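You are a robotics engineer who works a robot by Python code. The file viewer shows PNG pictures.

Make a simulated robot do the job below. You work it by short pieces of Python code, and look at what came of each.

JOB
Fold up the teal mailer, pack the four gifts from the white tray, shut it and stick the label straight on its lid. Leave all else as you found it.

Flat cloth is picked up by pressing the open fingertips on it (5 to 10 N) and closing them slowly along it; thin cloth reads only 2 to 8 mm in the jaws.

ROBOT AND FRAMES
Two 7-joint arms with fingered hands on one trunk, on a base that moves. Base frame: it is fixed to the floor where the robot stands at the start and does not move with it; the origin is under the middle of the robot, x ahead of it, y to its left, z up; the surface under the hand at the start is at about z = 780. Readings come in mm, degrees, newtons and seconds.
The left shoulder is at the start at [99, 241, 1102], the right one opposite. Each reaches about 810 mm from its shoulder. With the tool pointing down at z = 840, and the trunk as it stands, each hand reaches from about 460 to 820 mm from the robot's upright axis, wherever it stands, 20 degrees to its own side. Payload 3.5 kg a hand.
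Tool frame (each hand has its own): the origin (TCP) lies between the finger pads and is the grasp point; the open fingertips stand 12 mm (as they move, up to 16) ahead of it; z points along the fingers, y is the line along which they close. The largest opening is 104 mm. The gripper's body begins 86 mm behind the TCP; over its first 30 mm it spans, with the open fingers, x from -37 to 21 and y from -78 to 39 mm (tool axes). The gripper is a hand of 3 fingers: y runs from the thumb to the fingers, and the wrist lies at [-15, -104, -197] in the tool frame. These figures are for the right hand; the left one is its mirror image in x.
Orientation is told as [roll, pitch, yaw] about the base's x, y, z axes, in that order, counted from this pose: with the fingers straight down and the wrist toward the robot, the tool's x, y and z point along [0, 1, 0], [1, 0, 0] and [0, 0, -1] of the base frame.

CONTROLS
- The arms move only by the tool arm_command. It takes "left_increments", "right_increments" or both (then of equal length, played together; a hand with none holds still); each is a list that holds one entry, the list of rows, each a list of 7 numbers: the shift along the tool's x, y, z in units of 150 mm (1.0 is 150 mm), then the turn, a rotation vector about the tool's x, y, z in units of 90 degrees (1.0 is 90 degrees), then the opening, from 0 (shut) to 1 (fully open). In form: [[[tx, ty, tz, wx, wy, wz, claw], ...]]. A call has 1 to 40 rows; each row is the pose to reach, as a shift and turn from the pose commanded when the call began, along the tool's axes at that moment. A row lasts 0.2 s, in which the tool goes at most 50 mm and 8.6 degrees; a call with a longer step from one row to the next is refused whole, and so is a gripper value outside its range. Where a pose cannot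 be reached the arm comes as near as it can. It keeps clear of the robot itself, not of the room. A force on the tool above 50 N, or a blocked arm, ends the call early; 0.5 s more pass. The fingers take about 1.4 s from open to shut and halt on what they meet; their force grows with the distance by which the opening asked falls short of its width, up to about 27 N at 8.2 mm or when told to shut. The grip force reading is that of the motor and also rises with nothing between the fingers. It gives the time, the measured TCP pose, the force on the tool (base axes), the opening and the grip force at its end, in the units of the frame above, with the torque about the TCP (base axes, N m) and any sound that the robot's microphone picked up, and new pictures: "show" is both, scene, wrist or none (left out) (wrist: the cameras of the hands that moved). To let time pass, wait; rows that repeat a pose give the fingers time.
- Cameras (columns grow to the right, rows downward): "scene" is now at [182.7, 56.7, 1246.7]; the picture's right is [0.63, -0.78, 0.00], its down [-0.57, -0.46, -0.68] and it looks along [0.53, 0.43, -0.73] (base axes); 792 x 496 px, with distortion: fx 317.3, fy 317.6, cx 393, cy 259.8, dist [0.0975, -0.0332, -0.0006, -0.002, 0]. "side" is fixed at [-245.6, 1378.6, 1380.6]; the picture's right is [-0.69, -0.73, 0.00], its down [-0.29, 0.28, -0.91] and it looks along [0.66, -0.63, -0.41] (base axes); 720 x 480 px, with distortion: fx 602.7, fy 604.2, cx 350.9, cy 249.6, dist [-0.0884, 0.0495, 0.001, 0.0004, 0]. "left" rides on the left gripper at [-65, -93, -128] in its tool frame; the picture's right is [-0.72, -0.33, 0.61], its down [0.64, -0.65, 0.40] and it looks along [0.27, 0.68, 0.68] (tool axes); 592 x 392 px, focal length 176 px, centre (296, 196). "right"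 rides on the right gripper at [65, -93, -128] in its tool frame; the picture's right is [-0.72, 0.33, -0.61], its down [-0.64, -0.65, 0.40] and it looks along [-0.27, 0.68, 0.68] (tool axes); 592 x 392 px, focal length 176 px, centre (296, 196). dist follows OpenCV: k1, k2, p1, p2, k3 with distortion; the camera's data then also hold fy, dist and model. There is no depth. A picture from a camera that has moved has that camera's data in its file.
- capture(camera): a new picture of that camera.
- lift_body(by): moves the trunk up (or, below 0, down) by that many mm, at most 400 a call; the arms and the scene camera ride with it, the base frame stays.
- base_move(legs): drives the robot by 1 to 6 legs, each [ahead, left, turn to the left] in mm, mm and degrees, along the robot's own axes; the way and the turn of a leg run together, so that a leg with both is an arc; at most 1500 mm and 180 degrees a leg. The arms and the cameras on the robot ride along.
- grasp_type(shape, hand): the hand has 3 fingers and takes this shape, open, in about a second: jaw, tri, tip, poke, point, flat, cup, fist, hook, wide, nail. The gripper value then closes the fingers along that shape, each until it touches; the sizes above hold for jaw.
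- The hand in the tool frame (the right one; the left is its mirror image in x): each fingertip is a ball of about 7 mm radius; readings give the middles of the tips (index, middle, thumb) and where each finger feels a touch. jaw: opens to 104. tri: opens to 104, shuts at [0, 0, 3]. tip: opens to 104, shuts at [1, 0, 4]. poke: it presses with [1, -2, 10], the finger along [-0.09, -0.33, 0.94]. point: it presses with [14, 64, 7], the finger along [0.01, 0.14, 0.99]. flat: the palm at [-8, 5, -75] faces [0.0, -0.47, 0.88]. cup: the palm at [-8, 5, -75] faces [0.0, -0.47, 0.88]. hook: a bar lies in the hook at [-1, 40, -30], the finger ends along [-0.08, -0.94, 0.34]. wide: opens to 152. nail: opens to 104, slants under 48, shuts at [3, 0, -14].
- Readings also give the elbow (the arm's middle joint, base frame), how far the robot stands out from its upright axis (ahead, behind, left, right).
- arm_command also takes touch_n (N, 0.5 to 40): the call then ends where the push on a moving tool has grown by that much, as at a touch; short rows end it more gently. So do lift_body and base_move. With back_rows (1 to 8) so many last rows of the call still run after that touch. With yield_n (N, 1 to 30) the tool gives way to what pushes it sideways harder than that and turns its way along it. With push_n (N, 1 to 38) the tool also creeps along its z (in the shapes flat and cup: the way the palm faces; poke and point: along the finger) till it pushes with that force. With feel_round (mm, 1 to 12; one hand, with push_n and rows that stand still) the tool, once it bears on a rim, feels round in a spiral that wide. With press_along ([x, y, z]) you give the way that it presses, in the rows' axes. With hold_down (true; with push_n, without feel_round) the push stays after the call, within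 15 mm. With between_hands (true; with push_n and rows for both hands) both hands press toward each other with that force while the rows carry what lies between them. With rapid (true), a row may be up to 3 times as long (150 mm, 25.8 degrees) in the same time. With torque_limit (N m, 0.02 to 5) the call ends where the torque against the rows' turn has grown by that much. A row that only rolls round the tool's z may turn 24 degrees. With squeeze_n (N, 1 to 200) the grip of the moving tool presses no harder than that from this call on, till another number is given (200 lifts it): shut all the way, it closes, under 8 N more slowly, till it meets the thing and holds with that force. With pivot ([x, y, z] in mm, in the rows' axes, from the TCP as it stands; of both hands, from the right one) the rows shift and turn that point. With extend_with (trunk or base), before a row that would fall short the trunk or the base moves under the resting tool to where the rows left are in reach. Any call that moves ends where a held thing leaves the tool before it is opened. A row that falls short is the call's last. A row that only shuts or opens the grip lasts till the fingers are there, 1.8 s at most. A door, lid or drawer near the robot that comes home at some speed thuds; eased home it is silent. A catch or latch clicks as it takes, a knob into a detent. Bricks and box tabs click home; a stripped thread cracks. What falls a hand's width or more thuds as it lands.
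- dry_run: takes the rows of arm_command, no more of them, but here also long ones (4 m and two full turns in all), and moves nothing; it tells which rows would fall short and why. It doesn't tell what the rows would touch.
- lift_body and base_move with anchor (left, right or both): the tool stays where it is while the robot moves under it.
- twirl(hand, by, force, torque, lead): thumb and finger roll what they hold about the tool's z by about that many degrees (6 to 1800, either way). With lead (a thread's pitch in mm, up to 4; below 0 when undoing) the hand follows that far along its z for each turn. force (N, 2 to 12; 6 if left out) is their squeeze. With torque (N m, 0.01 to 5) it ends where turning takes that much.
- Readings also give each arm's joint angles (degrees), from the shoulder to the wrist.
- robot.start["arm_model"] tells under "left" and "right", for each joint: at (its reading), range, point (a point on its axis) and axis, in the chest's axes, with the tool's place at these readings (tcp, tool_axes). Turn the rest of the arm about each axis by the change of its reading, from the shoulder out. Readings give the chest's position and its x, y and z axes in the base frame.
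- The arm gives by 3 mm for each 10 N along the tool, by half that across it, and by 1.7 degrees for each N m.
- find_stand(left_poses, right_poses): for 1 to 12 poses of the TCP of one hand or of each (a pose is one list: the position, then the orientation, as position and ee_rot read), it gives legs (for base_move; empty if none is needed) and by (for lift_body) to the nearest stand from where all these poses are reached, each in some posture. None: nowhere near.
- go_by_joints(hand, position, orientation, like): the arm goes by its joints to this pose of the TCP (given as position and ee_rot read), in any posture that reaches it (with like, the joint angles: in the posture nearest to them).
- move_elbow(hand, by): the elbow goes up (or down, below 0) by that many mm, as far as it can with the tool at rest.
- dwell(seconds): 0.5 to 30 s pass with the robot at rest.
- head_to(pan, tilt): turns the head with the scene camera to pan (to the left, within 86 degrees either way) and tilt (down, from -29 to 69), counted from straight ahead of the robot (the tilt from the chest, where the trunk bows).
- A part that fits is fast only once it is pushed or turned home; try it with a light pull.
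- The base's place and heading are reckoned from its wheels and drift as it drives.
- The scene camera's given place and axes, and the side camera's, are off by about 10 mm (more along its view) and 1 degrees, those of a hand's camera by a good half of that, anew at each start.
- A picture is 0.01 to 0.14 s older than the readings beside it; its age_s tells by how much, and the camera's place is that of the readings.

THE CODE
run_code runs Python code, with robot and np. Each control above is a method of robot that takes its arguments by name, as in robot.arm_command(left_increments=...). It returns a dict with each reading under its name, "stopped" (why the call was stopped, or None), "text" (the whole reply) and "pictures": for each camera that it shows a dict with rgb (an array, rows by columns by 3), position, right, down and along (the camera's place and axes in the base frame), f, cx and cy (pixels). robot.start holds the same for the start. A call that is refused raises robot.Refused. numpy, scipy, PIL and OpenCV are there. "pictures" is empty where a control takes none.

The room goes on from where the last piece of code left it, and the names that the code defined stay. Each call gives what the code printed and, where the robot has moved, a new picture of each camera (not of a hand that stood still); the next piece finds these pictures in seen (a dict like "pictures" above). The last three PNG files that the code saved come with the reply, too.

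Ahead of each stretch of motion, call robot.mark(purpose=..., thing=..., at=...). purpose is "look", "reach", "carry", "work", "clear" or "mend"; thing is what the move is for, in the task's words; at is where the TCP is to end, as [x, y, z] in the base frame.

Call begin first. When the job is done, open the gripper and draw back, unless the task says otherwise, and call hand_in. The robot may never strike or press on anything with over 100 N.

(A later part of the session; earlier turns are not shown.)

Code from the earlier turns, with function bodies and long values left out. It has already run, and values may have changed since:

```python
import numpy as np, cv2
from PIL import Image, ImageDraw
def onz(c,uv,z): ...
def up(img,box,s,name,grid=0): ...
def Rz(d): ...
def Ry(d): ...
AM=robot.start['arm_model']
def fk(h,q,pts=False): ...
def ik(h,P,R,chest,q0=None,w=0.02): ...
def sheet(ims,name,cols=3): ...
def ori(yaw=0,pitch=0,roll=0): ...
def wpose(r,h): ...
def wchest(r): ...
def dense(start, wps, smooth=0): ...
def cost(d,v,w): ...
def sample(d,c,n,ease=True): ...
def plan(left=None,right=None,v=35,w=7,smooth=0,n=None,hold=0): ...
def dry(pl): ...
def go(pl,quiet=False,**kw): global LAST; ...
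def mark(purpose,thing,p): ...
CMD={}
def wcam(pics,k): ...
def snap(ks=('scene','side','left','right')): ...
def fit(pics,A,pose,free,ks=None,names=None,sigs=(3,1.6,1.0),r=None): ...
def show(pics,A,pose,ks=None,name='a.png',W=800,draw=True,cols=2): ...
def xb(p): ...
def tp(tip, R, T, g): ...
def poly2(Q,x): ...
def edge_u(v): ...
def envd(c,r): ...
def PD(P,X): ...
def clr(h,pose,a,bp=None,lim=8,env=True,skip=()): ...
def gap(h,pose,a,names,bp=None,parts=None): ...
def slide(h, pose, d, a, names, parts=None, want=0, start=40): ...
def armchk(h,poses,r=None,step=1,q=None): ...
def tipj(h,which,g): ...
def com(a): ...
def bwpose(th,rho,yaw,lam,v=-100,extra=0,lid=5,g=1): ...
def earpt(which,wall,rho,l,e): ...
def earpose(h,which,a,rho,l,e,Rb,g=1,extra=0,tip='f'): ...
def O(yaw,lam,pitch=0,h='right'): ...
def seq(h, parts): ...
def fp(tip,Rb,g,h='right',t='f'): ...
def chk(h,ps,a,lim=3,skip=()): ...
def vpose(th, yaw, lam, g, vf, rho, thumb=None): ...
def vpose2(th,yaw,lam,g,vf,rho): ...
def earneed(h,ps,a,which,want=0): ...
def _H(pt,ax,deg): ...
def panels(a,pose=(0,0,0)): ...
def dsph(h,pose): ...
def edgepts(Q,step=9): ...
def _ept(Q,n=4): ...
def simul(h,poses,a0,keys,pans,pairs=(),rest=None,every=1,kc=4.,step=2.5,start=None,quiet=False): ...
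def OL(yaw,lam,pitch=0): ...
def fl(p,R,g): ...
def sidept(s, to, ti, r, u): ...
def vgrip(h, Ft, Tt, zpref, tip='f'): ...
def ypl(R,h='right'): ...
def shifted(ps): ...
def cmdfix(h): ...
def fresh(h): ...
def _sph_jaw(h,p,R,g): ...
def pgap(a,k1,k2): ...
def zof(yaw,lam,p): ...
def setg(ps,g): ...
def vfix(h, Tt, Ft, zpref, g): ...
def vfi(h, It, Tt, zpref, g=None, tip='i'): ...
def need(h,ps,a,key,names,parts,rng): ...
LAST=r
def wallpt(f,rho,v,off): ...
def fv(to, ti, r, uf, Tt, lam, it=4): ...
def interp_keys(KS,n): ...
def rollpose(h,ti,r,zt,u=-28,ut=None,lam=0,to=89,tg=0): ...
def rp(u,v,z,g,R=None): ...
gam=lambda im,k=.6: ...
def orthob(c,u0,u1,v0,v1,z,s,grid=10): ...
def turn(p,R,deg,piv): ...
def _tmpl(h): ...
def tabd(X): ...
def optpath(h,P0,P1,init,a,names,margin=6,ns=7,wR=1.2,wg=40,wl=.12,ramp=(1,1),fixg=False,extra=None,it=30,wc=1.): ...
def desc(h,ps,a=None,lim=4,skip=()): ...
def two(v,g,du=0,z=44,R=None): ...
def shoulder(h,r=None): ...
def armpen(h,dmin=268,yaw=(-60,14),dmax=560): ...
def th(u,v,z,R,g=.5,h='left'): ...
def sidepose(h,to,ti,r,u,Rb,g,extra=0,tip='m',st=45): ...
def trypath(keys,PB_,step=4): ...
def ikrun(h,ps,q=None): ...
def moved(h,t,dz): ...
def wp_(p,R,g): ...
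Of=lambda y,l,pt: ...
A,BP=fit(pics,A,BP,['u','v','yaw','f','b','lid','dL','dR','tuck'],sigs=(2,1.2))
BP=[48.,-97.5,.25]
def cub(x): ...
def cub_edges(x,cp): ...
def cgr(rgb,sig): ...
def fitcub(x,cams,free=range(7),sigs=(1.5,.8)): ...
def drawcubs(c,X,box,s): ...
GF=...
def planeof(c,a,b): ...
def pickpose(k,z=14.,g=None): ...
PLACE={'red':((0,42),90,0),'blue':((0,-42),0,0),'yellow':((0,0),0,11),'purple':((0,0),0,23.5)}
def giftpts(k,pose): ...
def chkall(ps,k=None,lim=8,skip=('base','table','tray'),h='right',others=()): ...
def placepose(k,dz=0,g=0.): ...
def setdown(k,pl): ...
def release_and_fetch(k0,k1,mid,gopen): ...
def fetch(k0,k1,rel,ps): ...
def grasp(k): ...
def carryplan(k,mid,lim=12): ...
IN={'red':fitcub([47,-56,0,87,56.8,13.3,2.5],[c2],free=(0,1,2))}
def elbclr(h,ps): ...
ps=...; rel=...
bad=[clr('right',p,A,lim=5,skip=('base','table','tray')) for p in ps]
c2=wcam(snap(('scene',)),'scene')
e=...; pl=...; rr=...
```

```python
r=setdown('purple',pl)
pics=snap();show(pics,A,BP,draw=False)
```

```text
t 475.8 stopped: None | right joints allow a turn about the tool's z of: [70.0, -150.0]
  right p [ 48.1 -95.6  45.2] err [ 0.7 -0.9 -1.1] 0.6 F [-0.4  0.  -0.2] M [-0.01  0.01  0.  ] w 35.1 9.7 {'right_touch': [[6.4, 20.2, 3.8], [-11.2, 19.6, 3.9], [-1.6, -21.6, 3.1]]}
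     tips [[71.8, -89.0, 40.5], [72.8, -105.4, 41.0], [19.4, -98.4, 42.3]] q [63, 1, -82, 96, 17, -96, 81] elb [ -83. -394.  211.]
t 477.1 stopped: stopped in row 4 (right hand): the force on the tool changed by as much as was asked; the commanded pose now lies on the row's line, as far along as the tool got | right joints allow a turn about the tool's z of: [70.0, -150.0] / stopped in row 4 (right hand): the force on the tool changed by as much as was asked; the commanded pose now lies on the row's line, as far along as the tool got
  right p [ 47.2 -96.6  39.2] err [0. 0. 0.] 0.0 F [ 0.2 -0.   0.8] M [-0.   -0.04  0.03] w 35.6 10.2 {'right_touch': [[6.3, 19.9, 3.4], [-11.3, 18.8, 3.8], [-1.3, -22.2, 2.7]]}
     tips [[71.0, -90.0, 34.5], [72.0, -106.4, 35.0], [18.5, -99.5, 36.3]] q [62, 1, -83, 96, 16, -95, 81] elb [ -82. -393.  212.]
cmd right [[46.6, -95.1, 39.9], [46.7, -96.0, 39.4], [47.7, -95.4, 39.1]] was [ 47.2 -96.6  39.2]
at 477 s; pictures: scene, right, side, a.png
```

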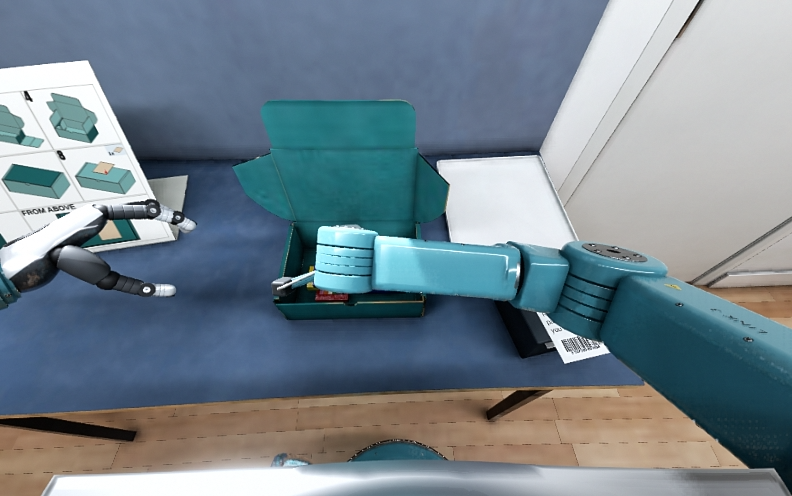

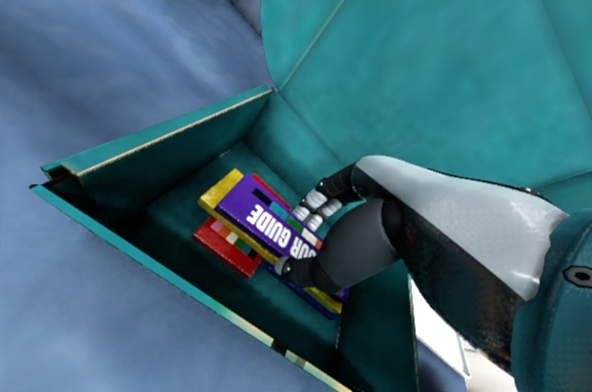

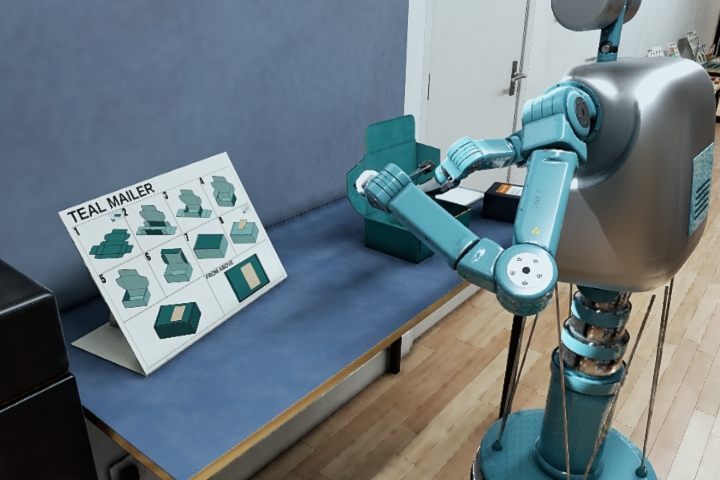

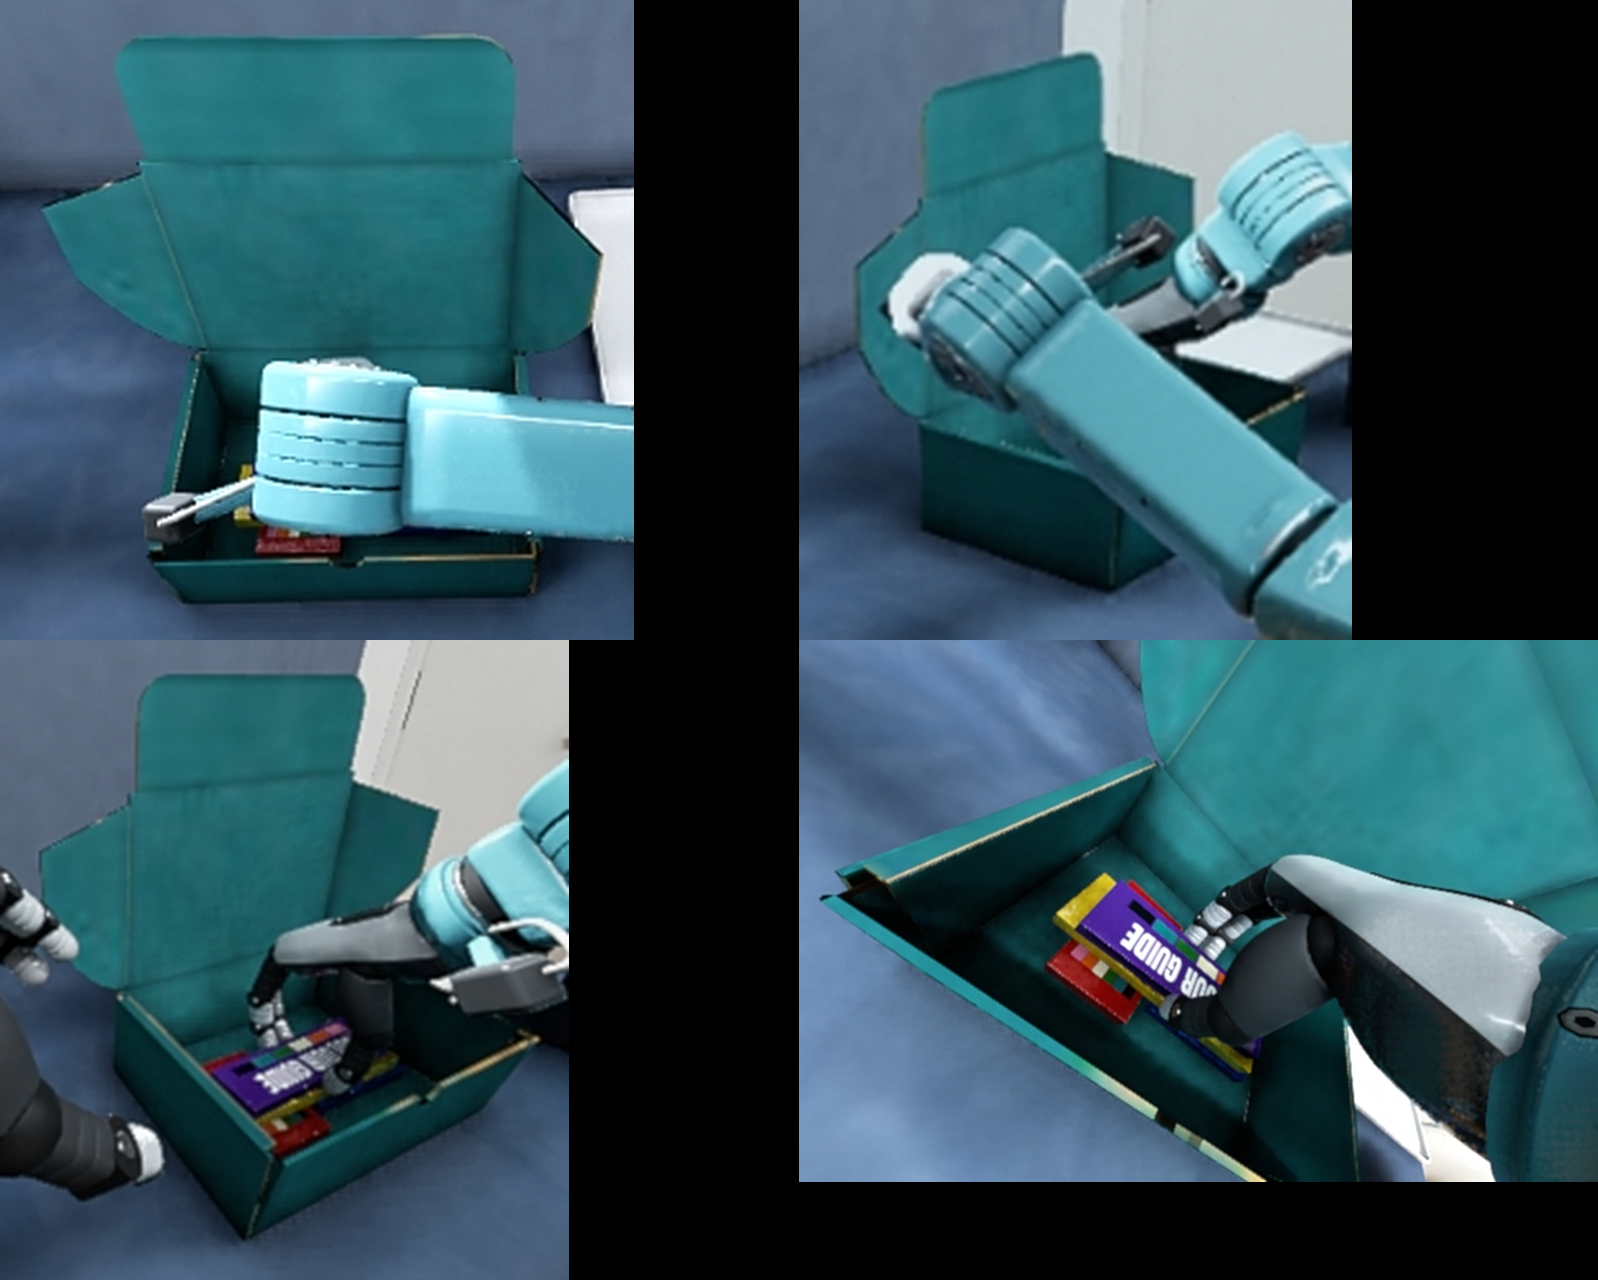

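```python
import inspect
pics=snap()
sheet([Image.fromarray(pics[k]['rgb']) for k in pics],'s.png',2)
show(pics,A,BP,draw=False)
print(A,BP)
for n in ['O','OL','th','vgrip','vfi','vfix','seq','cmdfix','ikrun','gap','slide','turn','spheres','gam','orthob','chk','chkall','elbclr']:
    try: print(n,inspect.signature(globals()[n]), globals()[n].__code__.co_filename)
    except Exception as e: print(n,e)
```

```text
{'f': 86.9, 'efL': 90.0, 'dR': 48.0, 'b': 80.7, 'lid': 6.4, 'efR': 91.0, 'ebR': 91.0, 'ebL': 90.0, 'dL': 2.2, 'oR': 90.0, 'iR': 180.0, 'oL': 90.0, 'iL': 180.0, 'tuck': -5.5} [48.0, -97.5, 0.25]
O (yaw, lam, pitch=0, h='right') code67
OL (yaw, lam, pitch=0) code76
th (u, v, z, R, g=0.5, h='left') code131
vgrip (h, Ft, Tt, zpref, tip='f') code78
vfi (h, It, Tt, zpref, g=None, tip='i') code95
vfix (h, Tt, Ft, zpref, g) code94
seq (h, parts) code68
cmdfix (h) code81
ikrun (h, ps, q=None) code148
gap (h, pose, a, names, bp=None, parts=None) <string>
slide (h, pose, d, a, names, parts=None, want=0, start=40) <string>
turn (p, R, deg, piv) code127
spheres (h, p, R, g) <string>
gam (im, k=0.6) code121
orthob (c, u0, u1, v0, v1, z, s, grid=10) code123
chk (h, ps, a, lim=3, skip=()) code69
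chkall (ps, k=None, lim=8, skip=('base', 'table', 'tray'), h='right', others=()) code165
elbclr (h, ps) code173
at 477 s; pictures: s.png, a.png
```

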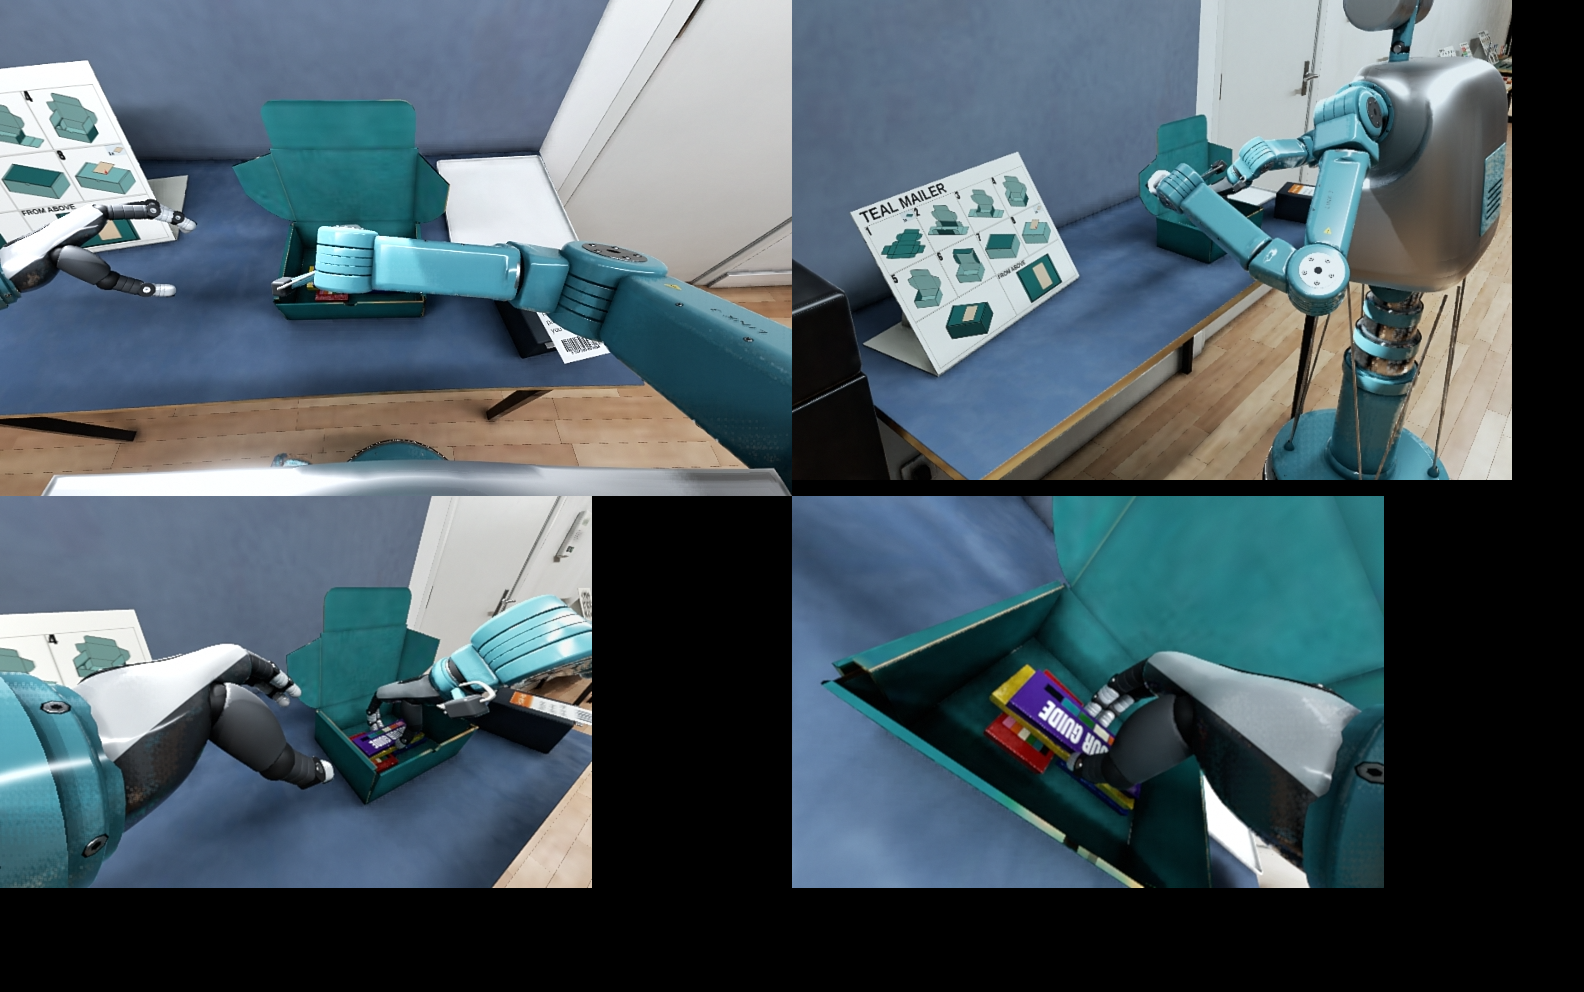

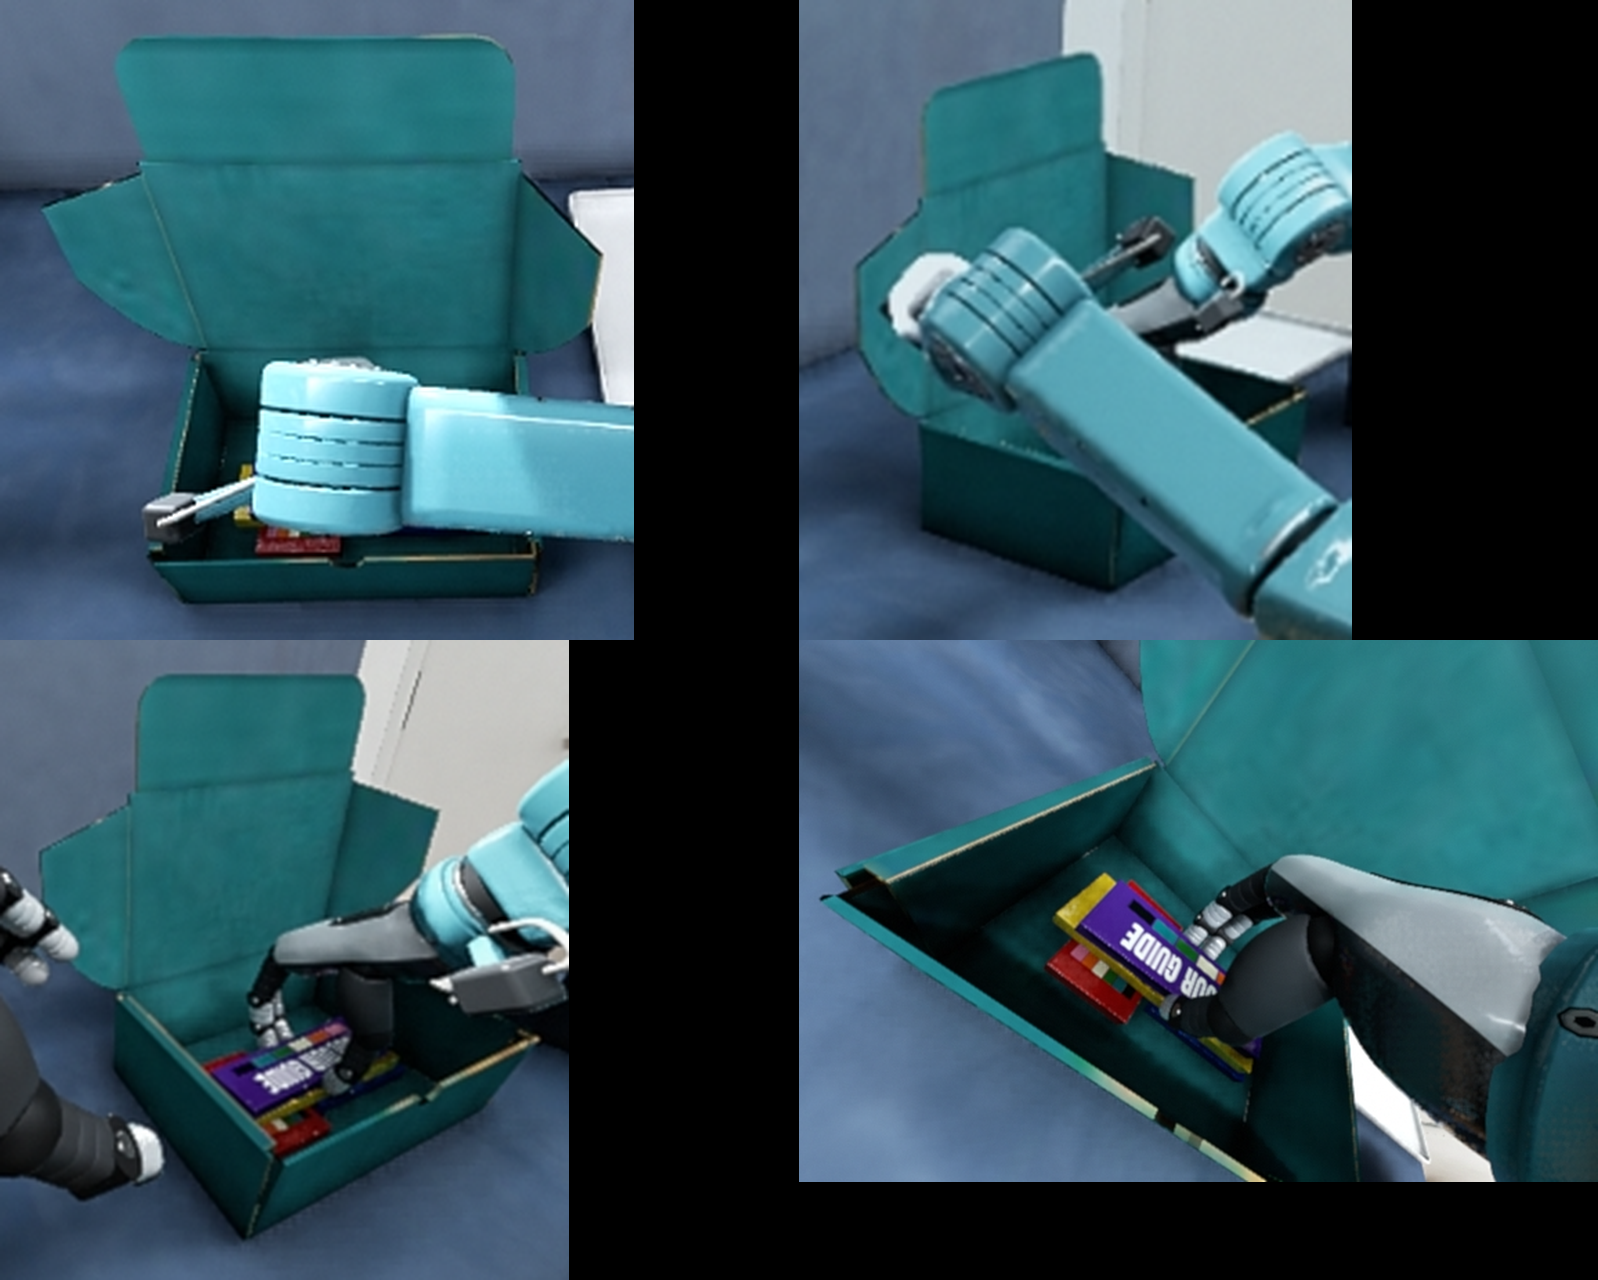

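```python
print(np.round(O(10,30,20),3),np.round(ori(10,20)@Ry(-30),3),np.round(OL(-5,-45,15),3),sep='\n')
print(ypl(CMD['right'][1],'right'),ypl(CMD['left'][1],'left'),CMD['right'][0],CMD['right'][2],wpose(LAST,'right')[0],LAST['right_grip_width'])
print(np.array(AM['right']['range']).tolist(),np.array(AM['left']['range']).tolist())
print(wchest(LAST), shoulder('left'),shoulder('right'))
p,R,g=CMD['right']
way=[(p,R,.32),(p,R,.5)]
up_=[(p+np.array([0,0,25]),R,.5),(p+np.array([-6,-12,75]),R,.42)]
for w in way+up_: print(np.round(w[0]),clr('right',w,A,lim=15))
print(ikrun('right',up_))
print(LAST['text'])
```

```text
[[ 0.018  0.925  0.379]
 [ 0.883  0.163 -0.441]
 [-0.47   0.342 -0.814]]
[[ 0.018  0.925  0.379]
 [ 0.883  0.163 -0.441]
 [-0.47   0.342 -0.814]]
[[ 0.244  0.962  0.121]
 [ 0.688 -0.084 -0.72 ]
 [-0.683  0.259 -0.683]]
(3, 0, 0) (-5, 15, -45) [ 47.00545526 -95.46987989  39.46161988] 0.11664962032042503 [ 47.24006095 -96.62616289  39.2       ] 35.6
[[-66.0, 170.0], [-23.0, 147.0], [-147.0, 147.0], [2.0, 144.0], [-164.0, 164.0], [-115.0, 115.0], [-172.0, 172.0]] [[-66.0, 170.0], [-23.0, 147.0], [-147.0, 147.0], [2.0, 144.0], [-164.0, 164.0], [-115.0, 115.0], [-172.0, 172.0]]
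(array([-345.83897444, -174.82080422,  393.        ]), array([[ 0.98773017,  0.00525514,  0.15595989],
       [-0.00517826,  0.9999888 , -0.00084434],
       [-0.156     ,  0.        ,  0.9878    ]])) [-324.82051054   65.57293747  389.88      ] [-327.3482316  -415.42167615  389.88      ]
[ 47. -95.  39.] {}
[ 47. -95.  39.] {}
[ 47. -95.  64.] {}
[  41. -107.  114.] {}
(array([[  63.7835845 ,    0.60064841,  -80.62584823,   98.12853282,   18.19877821,  -98.17179152,   80.93735747],
       [  67.21184573,    1.58493662,  -76.35432674,  105.08865993,   22.35276702, -105.65556089,   79.91554745]]), array([0.00060711, 0.00142468]), array([219.70141704, 236.50262126]))
clock: 477.1
left_position: [564.4, 495.5, 955.4]
left_ee_rot: [-45.1, -15.0, 1.1]
left_ft_force: [-0.2, 0.8, -0.1]
left_moment: [-0.01, 0.0, -0.02]
left_grip_width: 73.8
left_grasp_force: 0.0
left_shape: jaw
left_fingertips: [[-5.6, 45.0, 4.3], [11.0, 44.8, 3.6], [0.0, -44.7, 2.6]]
left_joint angles: [-16.0, 41.1, 32.5, 126.7, 94.0, -58.5, 5.8]
left_elbow: [163.8, 613.6, 963.7]
right_position: [640.9, 287.5, 819.0]
right_ee_rot: [-0.4, 0.1, 9.2]
right_ft_force: [0.2, 0.0, 0.8]
right_moment: [0.0, -0.04, 0.03]
right_grip_width: 35.6
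right_grasp_force: 10.2
right_shape: jaw
right_fingertips: [[5.3, 24.1, 4.6], [-11.1, 24.2, 4.2], [-1.2, -28.8, 3.0]]
right_touch: [[6.3, 19.9, 3.4], [-11.3, 18.8, 3.8], [-1.3, -22.2, 2.7]]
right_joint angles: [62.1, 1.1, -82.6, 95.9, 16.5, -94.8, 81.2]
right_elbow: [543.3, -20.6, 992.1]
right joints allow a turn about the tool's z of: [70.0, -150.0]
trunk travel left (down, up): [-266.0, 488.0]
robot x, y, heading: [202.4, 160.5, 5.8]
stands out: [511.0, 240.0, 526.0, 296.0]
chest position: [258.1, 168.8, 1172.8]
chest axes: [[0.9829, 0.0977, -0.156], [-0.0989, 0.9951, 0.0], [0.1552, 0.0154, 0.9878]]
head pan, tilt: [0.0, 55.9]
stopped in row 4 (right hand): the force on the tool changed by as much as was asked; the commanded pose now lies on the row's line, as far along as the tool got
at 477 s; pictures: none, as the robot has not moved
```

```python
p,R,g=CMD['right']
end=p+np.array([-4,-25,80.])
mark('clear','purple gift',end)
R2=O(0,-10,4)
ps=[(p,R,.3),(p,R,.45)]
d=dense((p,R,.45),[(p+np.array([0,0,22.]),R,.45),(end,R2,.4)],8);c=cost(d,30,7)
ps+=sample(d,c,4)
for w in ps: print(np.round(w[0]),round(w[2],2),clr('right',w,A,lim=12))
r=go({'right':ps})
```

```text
[ 47. -95.  39.] 0.3 {}
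[ 47. -95.  39.] 0.45 {}
[ 47. -97.  61.] 0.45 {}
[  46. -104.   82.] 0.43 {}
[  44. -112.  101.] 0.42 {}
[  43. -120.  119.] 0.4 {}
t 479.8 stopped: None | right joints allow a turn about the tool's z of: [20.0, -240.0]
  right p [  41.5 -122.5  120.1] err [-1.5 -2.   0.6] 0.3 F [ 0.2  0.1 -0.1] M [0.   0.01 0.05] w 42.3 0.1 
     tips [[70.2, -115.9, 119.7], [69.8, -132.7, 115.4], [13.3, -121.9, 115.0]] q [63, 10, -75, 116, 17, -101, 86] elb [ -78. -438.  221.]
at 480 s; pictures: scene, right, side
```

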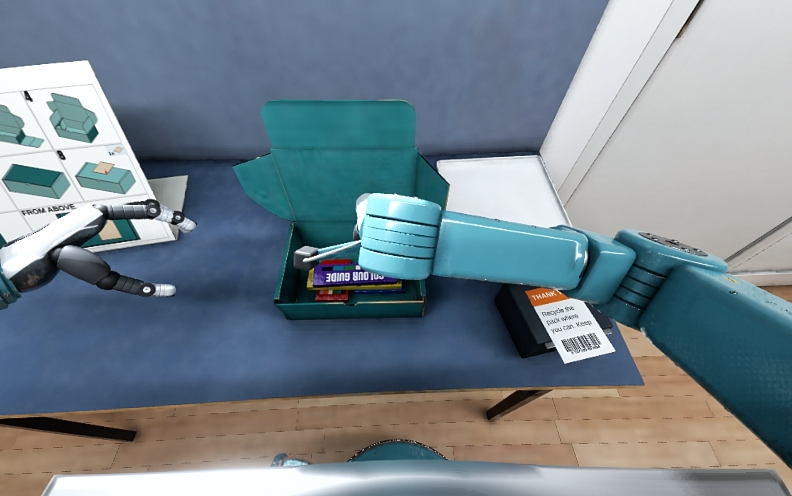

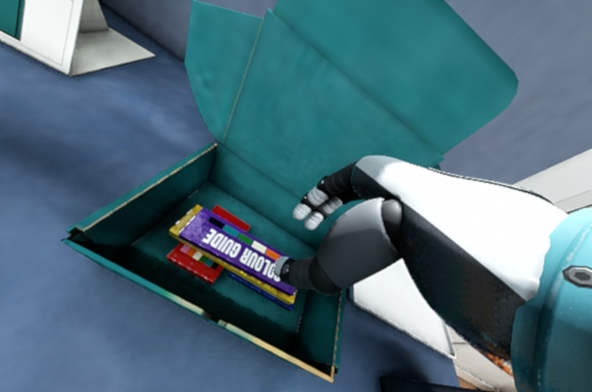

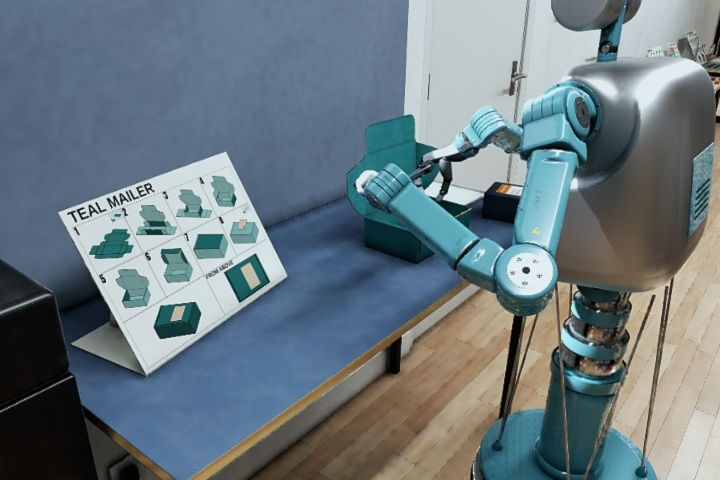

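```python
pics=snap();G3={k:wcam(pics,k) for k in pics}
A2,BP2=fit(pics,A,BP,['u','v','yaw','b','lid','tuck','dL','dR','f'],ks=['scene','left','right'],names=['front','back','lid','tuck','dL','dR','oL','oR'])
show(pics,A2,BP2,ks=['scene','left','right'])
up(pics['scene']['rgb'],(485,270,635,375),8,'b.png',grid=10)
up(pics['right']['rgb'],(170,110,280,190),10,'c.png')
```

```text
fit {'f': 86.8, 'efL': 90.0, 'dR': 43.4, 'b': 81.7, 'lid': 6.2, 'efR': 91.0, 'ebR': 91.0, 'ebL': 90.0, 'dL': -2.0, 'oR': 90.0, 'iR': 180.0, 'oL': 90.0, 'iL': 180.0, 'tuck': -1.8} [49.97, -97.47, 0.41] 708
at 480 s; pictures: a.png, b.png, c.png
```

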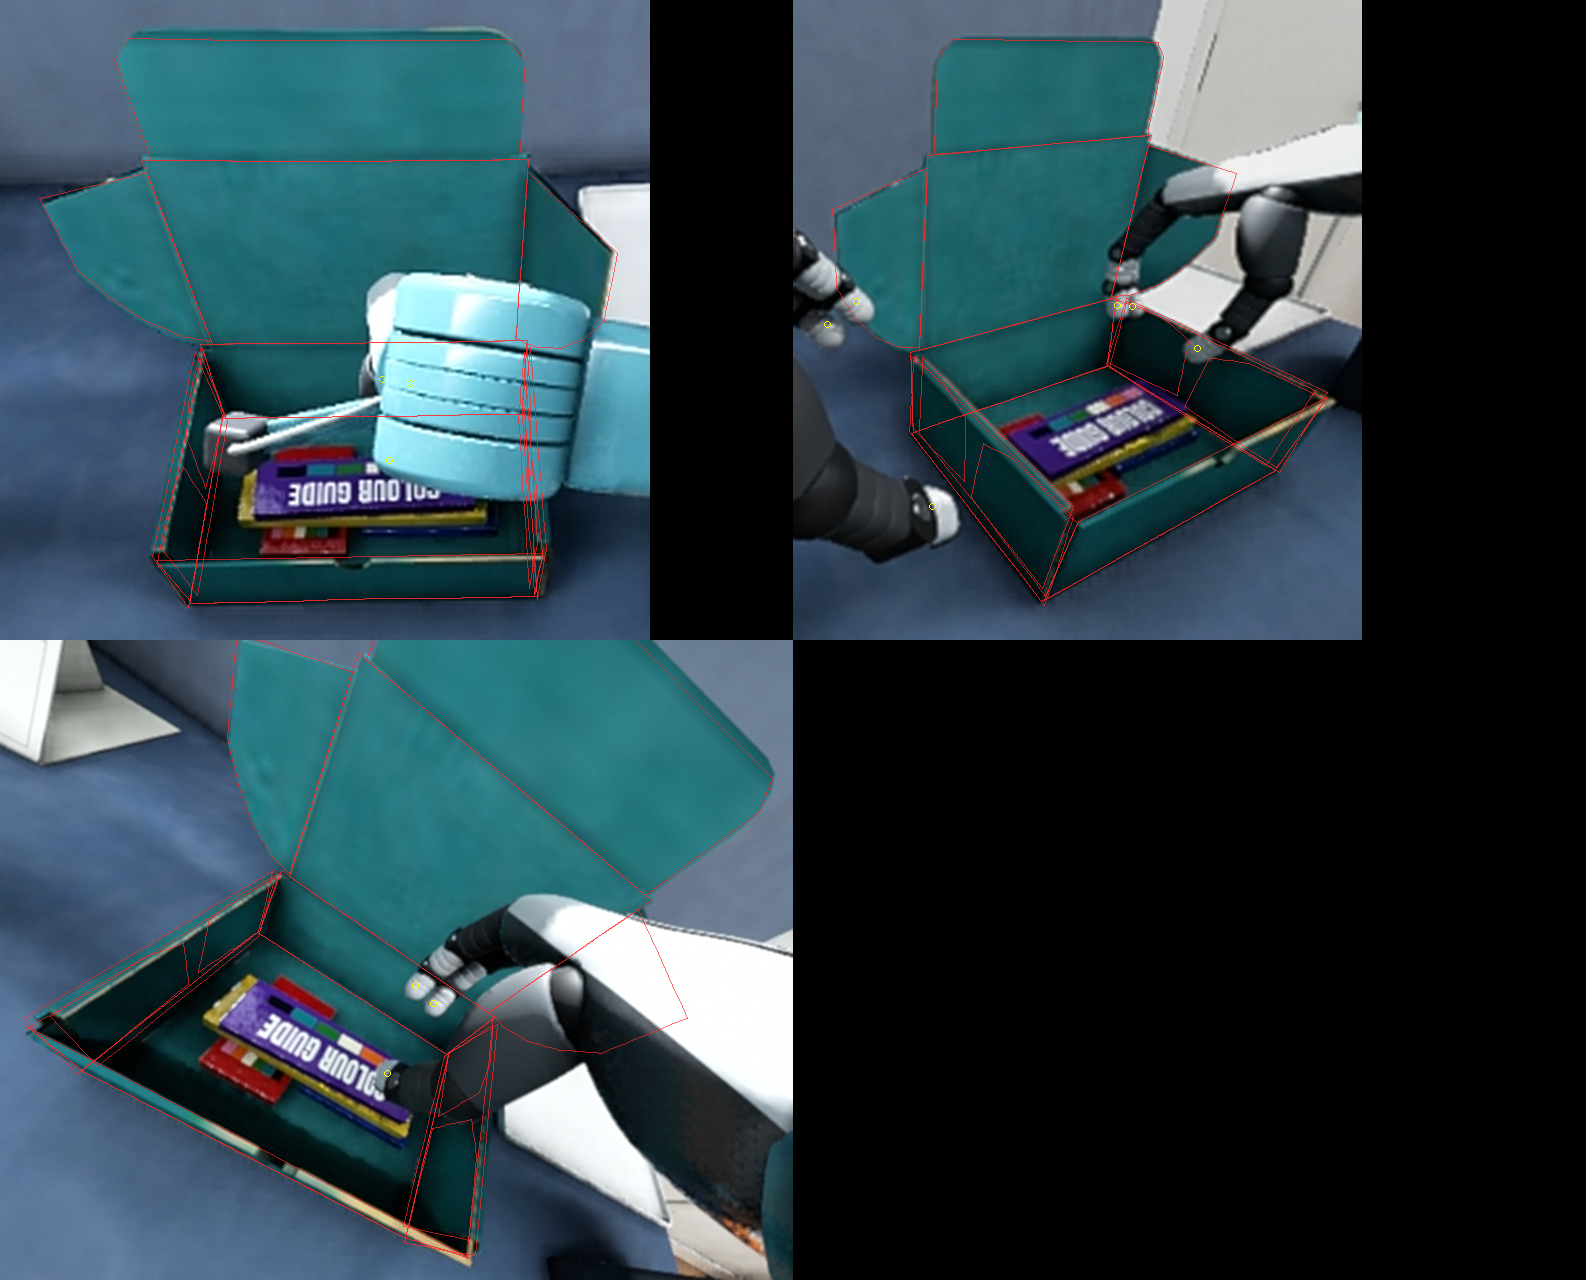

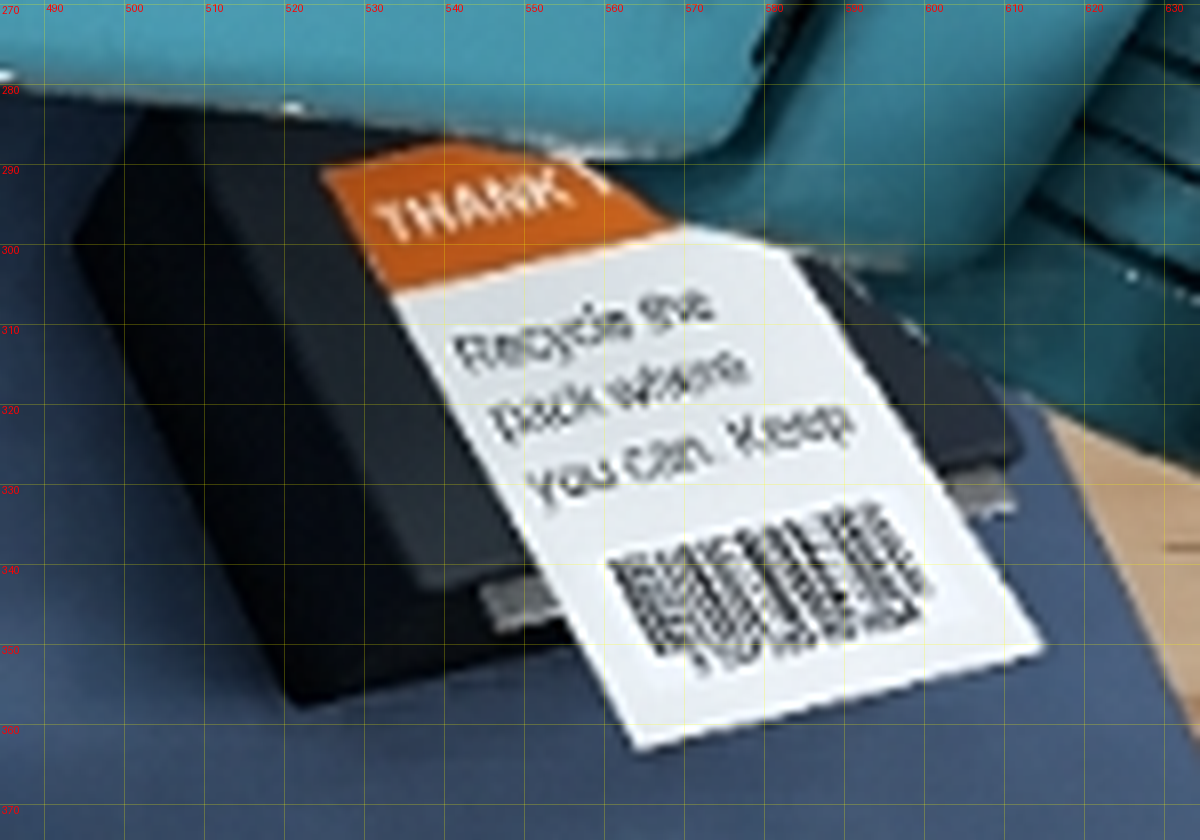

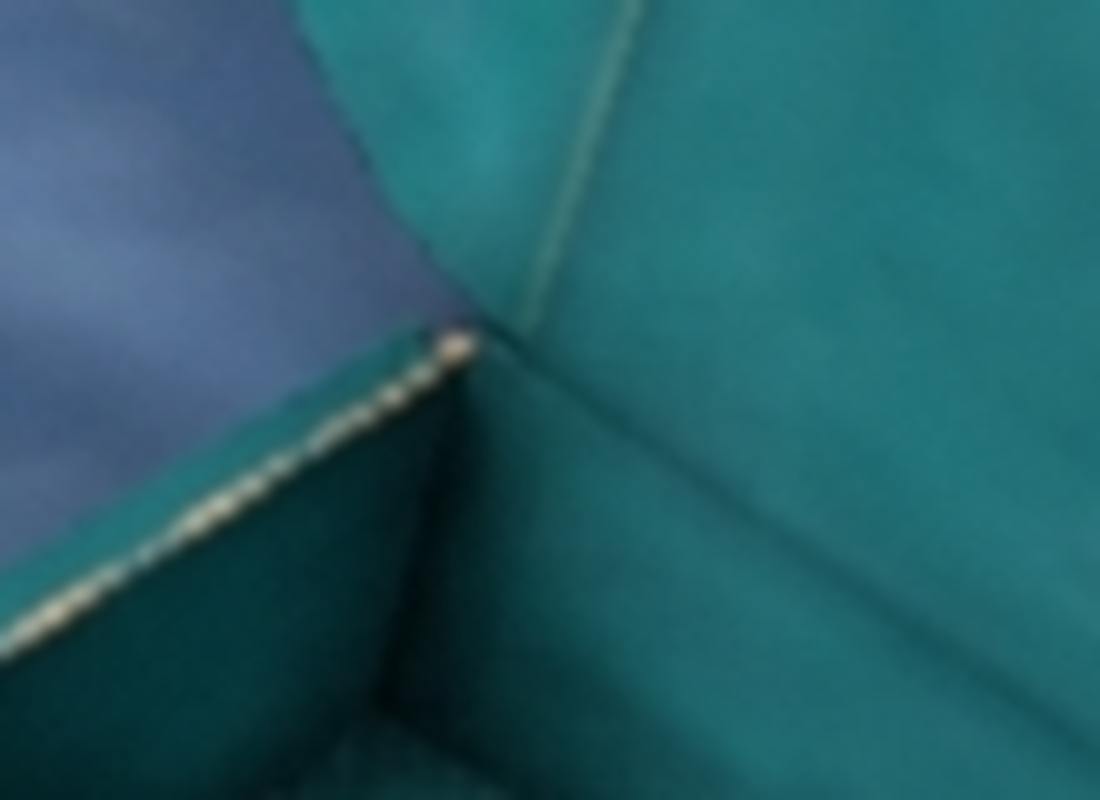

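```python
src='''
def lidfr(a):
    b=np.radians(a['b']);H=np.array([76+75.5*np.cos(b),0,1+75.5*np.sin(b)]);t=np.radians(a['b']+a['lid'])
    S_=np.array([np.cos(t),0,np.sin(t)]);Nin=np.array([-np.sin(t),0,np.cos(t)]);return H,S_,Nin
def lidp(a,s,v,m):
    H,S_,N=lidfr(a);return H+s*S_-m*N+np.array([0,v,0])
def flp(a,sd,s,d,m):
    H,S_,N=lidfr(a);th_=np.radians(a['dL' if sd>0 else 'dR']);V=np.array([0,sd,0.])
    D=np.cos(th_)*V+np.sin(th_)*N;M=np.sin(th_)*V-np.cos(th_)*N
    return H+s*S_+107*V+d*D+m*M
def flc(a,sd,p):
    o=flp(a,sd,0,0,0);return np.array([(p-o)@(flp(a,sd,*e)-o) for e in np.eye(3)])
def tkp(a,x,v,m):
    H,S_,N=lidfr(a);th_=np.radians(a['tuck']);D=np.cos(th_)*S_+np.sin(th_)*N;M=np.sin(th_)*S_-np.cos(th_)*N
    return H+149*S_+x*D+m*M+np.array([0,v,0])
def st(a,phi=None,**kw):
    a=dict(a,**kw)
    if phi is not None:a['lid']=180-phi-a['b']
    return a
def OH(h,yaw,lam,pitch):
    # mirrored parameters: yaw>0 and lam<0 point the hand toward the middle
    return O(yaw,lam,pitch) if h=='right' else OL(-yaw,lam,pitch)
def ikat(h,ps,ch,q):
    out=[]
    for p,R,g in ps:
        q,e=ik(h,p,R,ch,q);P,RR,J,A_=fk(h,q,True);J=ch[0]+J@ch[1].T
        m=min((d,k) for t in np.linspace(0,1,7) for k,d in envd(J[3]*(1-t)+J[5]*t,48).items())
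        out.append((q,e,J[3],J[5],m))
    return out
def prk(o,step=1):
    for i,(q,e,el,wr,m) in enumerate(o):
        if i%step==0 or i==len(o)-1 or e>2:print(i,np.round(q).astype(int).tolist(),round(e,1),'elb',np.round(el).astype(int).tolist(),'wr',np.round(wr).astype(int).tolist(),round(m[0]),m[1])
'''
open('lib16.py','w').write(src);exec(src)
DISP=np.array([(7,-351),(-101,-376),(-73,-493),(34,-466)],float);LABQ=np.array([(-14,-376.5),(-126,-403),(-109,-478),(3,-451.6)])
c=G3['scene']
for z in (72,74,76):
    print(z,np.round(onz(c,[(524.5,291),(563.7,363.3),(614.7,350.5),(533.3,306.3)],z),1).tolist())
print('plate',np.round(onz(c,[(544.3,342.8),(547,348.5),(611,333),(608,327.5)],72),1).tolist())
print('body',np.round(onz(c,[(536.5,343),(612.5,327)],72),1).tolist(),np.round(onz(c,[(521.5,357.5),(493.5,300)],0),1).tolist())
A=st(A,b=81.2,lid=6.3,dL=0,dR=46,tuck=-3);BP=[49.5,-97.5,.35]
print(lidfr(A), xb(panels(A,BP)['dR']).round(1), flp(A,-1,120.5,67,0))
```

```text
72 [[-13.2, -377.4, 72.0], [-125.6, -403.4, 72.0], [-107.1, -478.7, 72.0], [-39.8, -384.4, 72.0]]
74 [[-14.3, -376.5, 74.0], [-126.1, -402.4, 74.0], [-107.7, -477.3, 74.0], [-40.7, -383.5, 74.0]]
76 [[-15.3, -375.6, 76.0], [-126.6, -401.4, 76.0], [-108.3, -475.9, 76.0], [-41.6, -382.5, 76.0]]
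plate [[-97.0, -385.2, 72.0], [-105.2, -386.7, 72.0], [-81.7, -483.5, 72.0], [-73.4, -482.5, 72.0]]
body [[-97.4, -374.1, 72.0], [-72.6, -489.2, 72.0]] [[-97.5, -376.4, 0.0], [5.7, -350.7, 0.0]]
(array([87.55043064,  0.        , 75.6112428 ]), array([0.04361939, 0.        , 0.99904822]), array([-0.99904822,  0.        ,  0.04361939])) [[  87.7 -107.    78.1]
 [  75.6 -118.8   82.6]
 [  61.1 -133.4   97.3]
 [  50.5 -144.5  117.8]
 [  42.3 -153.5  144.2]
 [  44.7 -153.5  198.1]
 [  93.7 -107.   216. ]] [  44.65667188 -153.54211082  198.09882331]
at 480 s; pictures: none, as the robot has not moved
```

```python
def fpose(h,a,s,d,R,g,pen=0.):
    sd=1 if h=='left' else -1
    P=tp(flp(a,sd,s,d,8.25),R,tipj(h,'i',g),g)
    ms=[flc(a,sd,xb(P[0]+P[1]@tipj(h,t,g)))[2] for t in 'im']
    n=flp(a,sd,0,0,1)-flp(a,sd,0,0,0)
    return (P[0]+Rz(BP[2])@n*(8.25-min(ms)-pen),P[1],g)
def fdesc(h,a,P):
    sd=1 if h=='left' else -1
    return {t:np.round(flc(a,sd,xb(P[0]+P[1]@tipj(h,t,P[2]))),1).tolist() for t in 'imt'},np.round(xb(P[0]+P[1]@tipj(h,'t',P[2])),1).tolist()
ch0=wchest(LAST)
def chs(du,dv): return (ch0[0]+np.array([du,dv,0]),ch0[1])
aE=st(A,40,dL=91,dR=91);aM=st(A,92.5,dL=91,dR=91);a0=st(A)
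for yaw,lam,pit,g in [(-15,-60,20,.33),(-18,-65,25,.33),(-20,-70,25,.33),(-15,-70,30,.3)]:
    print('---',yaw,lam,pit,g)
    for h in('left','right'):
        R=OH(h,yaw,lam,pit);P=fpose(h,aE,95,32,R,g);P1=fpose(h,aM,95,32,OH(h,yaw,lam,10),g)
        print(h,fdesc(h,aE,P),clr(h,P,aE,lim=4),fdesc(h,aM,P1)[0],clr(h,P1,aM,lim=4))
        prk(ikat(h,[P1,P],chs(-140,60),np.array(LAST['left_joint angles']) if h=='left' else np.array([0,35,-30,100,-70,-50,0.])))
```

```text
--- -15 -60 20 0.33
left ({'i': [95.0, 32.0, 8.2], 'm': [83.8, 40.8, 17.5], 't': [115.2, 76.9, 1.2]}, [-50.2, 106.8, 90.7]) {'thumb/dL': 1.3, 'finger/dL': -0.3} {'i': [95.0, 32.0, 8.2], 'm': [80.3, 30.8, 16.7], 't': [79.7, 78.7, 0.4]} {'thumb/dL': 3.1, 'finger/dL': -0.4}
0 [29, 5, 2, 99, 42, -56, 29] 0.0 elb [-333, 152, 118] wr [-77, 158, 230] 131 table
1 [11, 7, 0, 105, 54, -38, 11] 0.0 elb [-424, 163, 92] wr [-150, 156, 145] 93 table
right ({'i': [95.0, 32.0, 8.3], 'm': [83.8, 40.8, 17.5], 't': [115.2, 76.9, 1.2]}, [-50.2, -106.8, 90.7]) {'thumb/dR': 1.3, 'finger/dR': -0.3} {'i': [95.0, 32.0, 8.2], 'm': [80.3, 30.8, 16.7], 't': [79.7, 78.7, 0.4]} {'thumb/dR': 3.1, 'finger/dR': -0.4}
0 [30, 2, -3, 98, 38, -53, 32] 0.0 elb [-330, -367, 120] wr [-73, -354, 230] 84 label
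1 [13, 7, -7, 104, 48, -34, 17] 0.0 elb [-419, -391, 93] wr [-147, -353, 145] 38 disp
--- -18 -65 25 0.33
left ({'i': [95.0, 32.0, 8.2], 'm': [82.7, 40.0, 16.8], 't': [110.6, 78.4, -0.9]}, [-47.5, 104.8, 86.6]) {'thumb/dL': 2.7, 'finger/dL': -0.4, 'thumb/oL': 3.2, 'thumb/iL': 2.0} {'i': [95.0, 32.0, 8.2], 'm': [79.7, 30.7, 15.5], 't': [79.5, 78.1, -2.4]} {'thumb/dL': 2.6, 'finger/dL': -0.4}
0 [27, 2, 4, 99, 44, -52, 28] 0.0 elb [-343, 138, 113] wr [-83, 155, 214] 124 table
1 [10, 3, 3, 101, 69, -34, -8] 0.0 elb [-433, 140, 89] wr [-154, 153, 117] 69 table
right ({'i': [95.0, 32.0, 8.3], 'm': [82.7, 40.0, 16.8], 't': [110.6, 78.4, -0.9]}, [-47.5, -104.8, 86.6]) {'thumb/dR': 2.7, 'finger/dR': -0.4, 'thumb/oR': 3.2, 'thumb/iR': 2.0, 'wrist/disp': 19.7} {'i': [95.0, 32.0, 8.2], 'm': [79.7, 30.7, 15.5], 't': [79.5, 78.1, -2.4]} {'thumb/dR': 2.6, 'finger/dR': -0.4}
0 [28, 4, -5, 98, 40, -46, 36] 0.0 elb [-341, -376, 115] wr [-80, -352, 214] 75 label
1 [15, 20, -21, 100, 50, -12, 27] 0.0 elb [-413, -450, 107] wr [-151, -350, 117] 22 disp
--- -20 -70 25 0.33
left ({'i': [95.0, 32.0, 8.2], 'm': [82.1, 40.1, 15.7], 't': [109.9, 78.2, -2.7]}, [-46.9, 102.9, 86.4]) {'thumb/dL': 2.9, 'finger/dL': -0.4, 'thumb/oL': 2.4, 'thumb/iL': 1.3} {'i': [95.0, 32.0, 8.2], 'm': [79.1, 30.4, 14.2], 't': [79.2, 77.5, -4.5]} {'thumb/dL': 2.7, 'finger/dL': -0.4}
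0 [26, 0, 5, 98, 48, -48, 26] 0.0 elb [-351, 130, 109] wr [-87, 154, 198] 116 table
1 [10, -4, 9, 98, 76, -38, -18] 0.0 elb [-430, 110, 89] wr [-154, 153, 102] 54 table
right ({'i': [95.0, 32.0, 8.3], 'm': [82.1, 40.1, 15.7], 't': [109.9, 78.2, -2.7]}, [-46.9, -102.9, 86.4]) {'thumb/dR': 2.9, 'finger/dR': -0.4, 'thumb/oR': 2.4, 'thumb/iR': 1.3, 'wrist/disp': 11.6, 'wrist/label': 14.5} {'i': [95.0, 32.0, 8.2], 'm': [79.1, 30.4, 14.2], 't': [79.2, 77.5, -4.5]} {'thumb/dR': 2.7, 'finger/dR': -0.4}
0 [27, 7, -8, 97, 44, -39, 38] 0.0 elb [-348, -388, 113] wr [-84, -351, 198] 64 disp
1 [17, 25, -28, 97, 46, -2, 38] 0.0 elb [-403, -472, 118] wr [-151, -350, 102] 14 disp
--- -15 -70 30 0.3
left ({'i': [95.0, 32.0, 8.2], 'm': [81.1, 38.5, 15.6], 't': [105.5, 77.1, 2.2]}, [-42.8, 107.9, 84.3]) {'thumb/efL': 3.0, 'thumb/dL': 1.7, 'finger/dL': -0.4, 'thumb/oL': -1.1, 'thumb/iL': -1.2} {'i': [95.0, 32.0, 8.2], 'm': [79.2, 29.9, 14.1], 't': [79.8, 75.5, 0.3]} {'thumb/dL': -0.2, 'finger/dL': -0.4}
0 [28, 6, 3, 94, 57, -48, 23] 0.0 elb [-340, 158, 116] wr [-73, 171, 198] 115 table
1 [14, -4, 13, 92, 84, -46, -31] 0.0 elb [-412, 109, 92] wr [-139, 170, 91] 43 table
right ({'i': [95.0, 32.0, 8.3], 'm': [81.1, 38.5, 15.6], 't': [105.5, 77.1, 2.2]}, [-42.8, -107.9, 84.3]) {'thumb/efR': 3.1, 'thumb/dR': 1.7, 'finger/dR': -0.4, 'thumb/oR': -1.1, 'thumb/iR': -1.2, 'collar/disp': 6.6, 'wrist/disp': -11.8, 'wrist/label': -9.6} {'i': [95.0, 32.0, 8.2], 'm': [79.2, 29.9, 14.1], 't': [79.8, 75.5, 0.3]} {'thumb/dR': -0.2, 'finger/dR': -0.4}
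0 [29, 1, 0, 93, 52, -48, 23] 0.0 elb [-337, -363, 116] wr [-69, -367, 198] 61 label
1 [14, -7, 10, 91, 82, -44, -32] 0.0 elb [-412, -322, 94] wr [-136, -368, 91] -10 disp
at 480 s; pictures: none, as the robot has not moved
```

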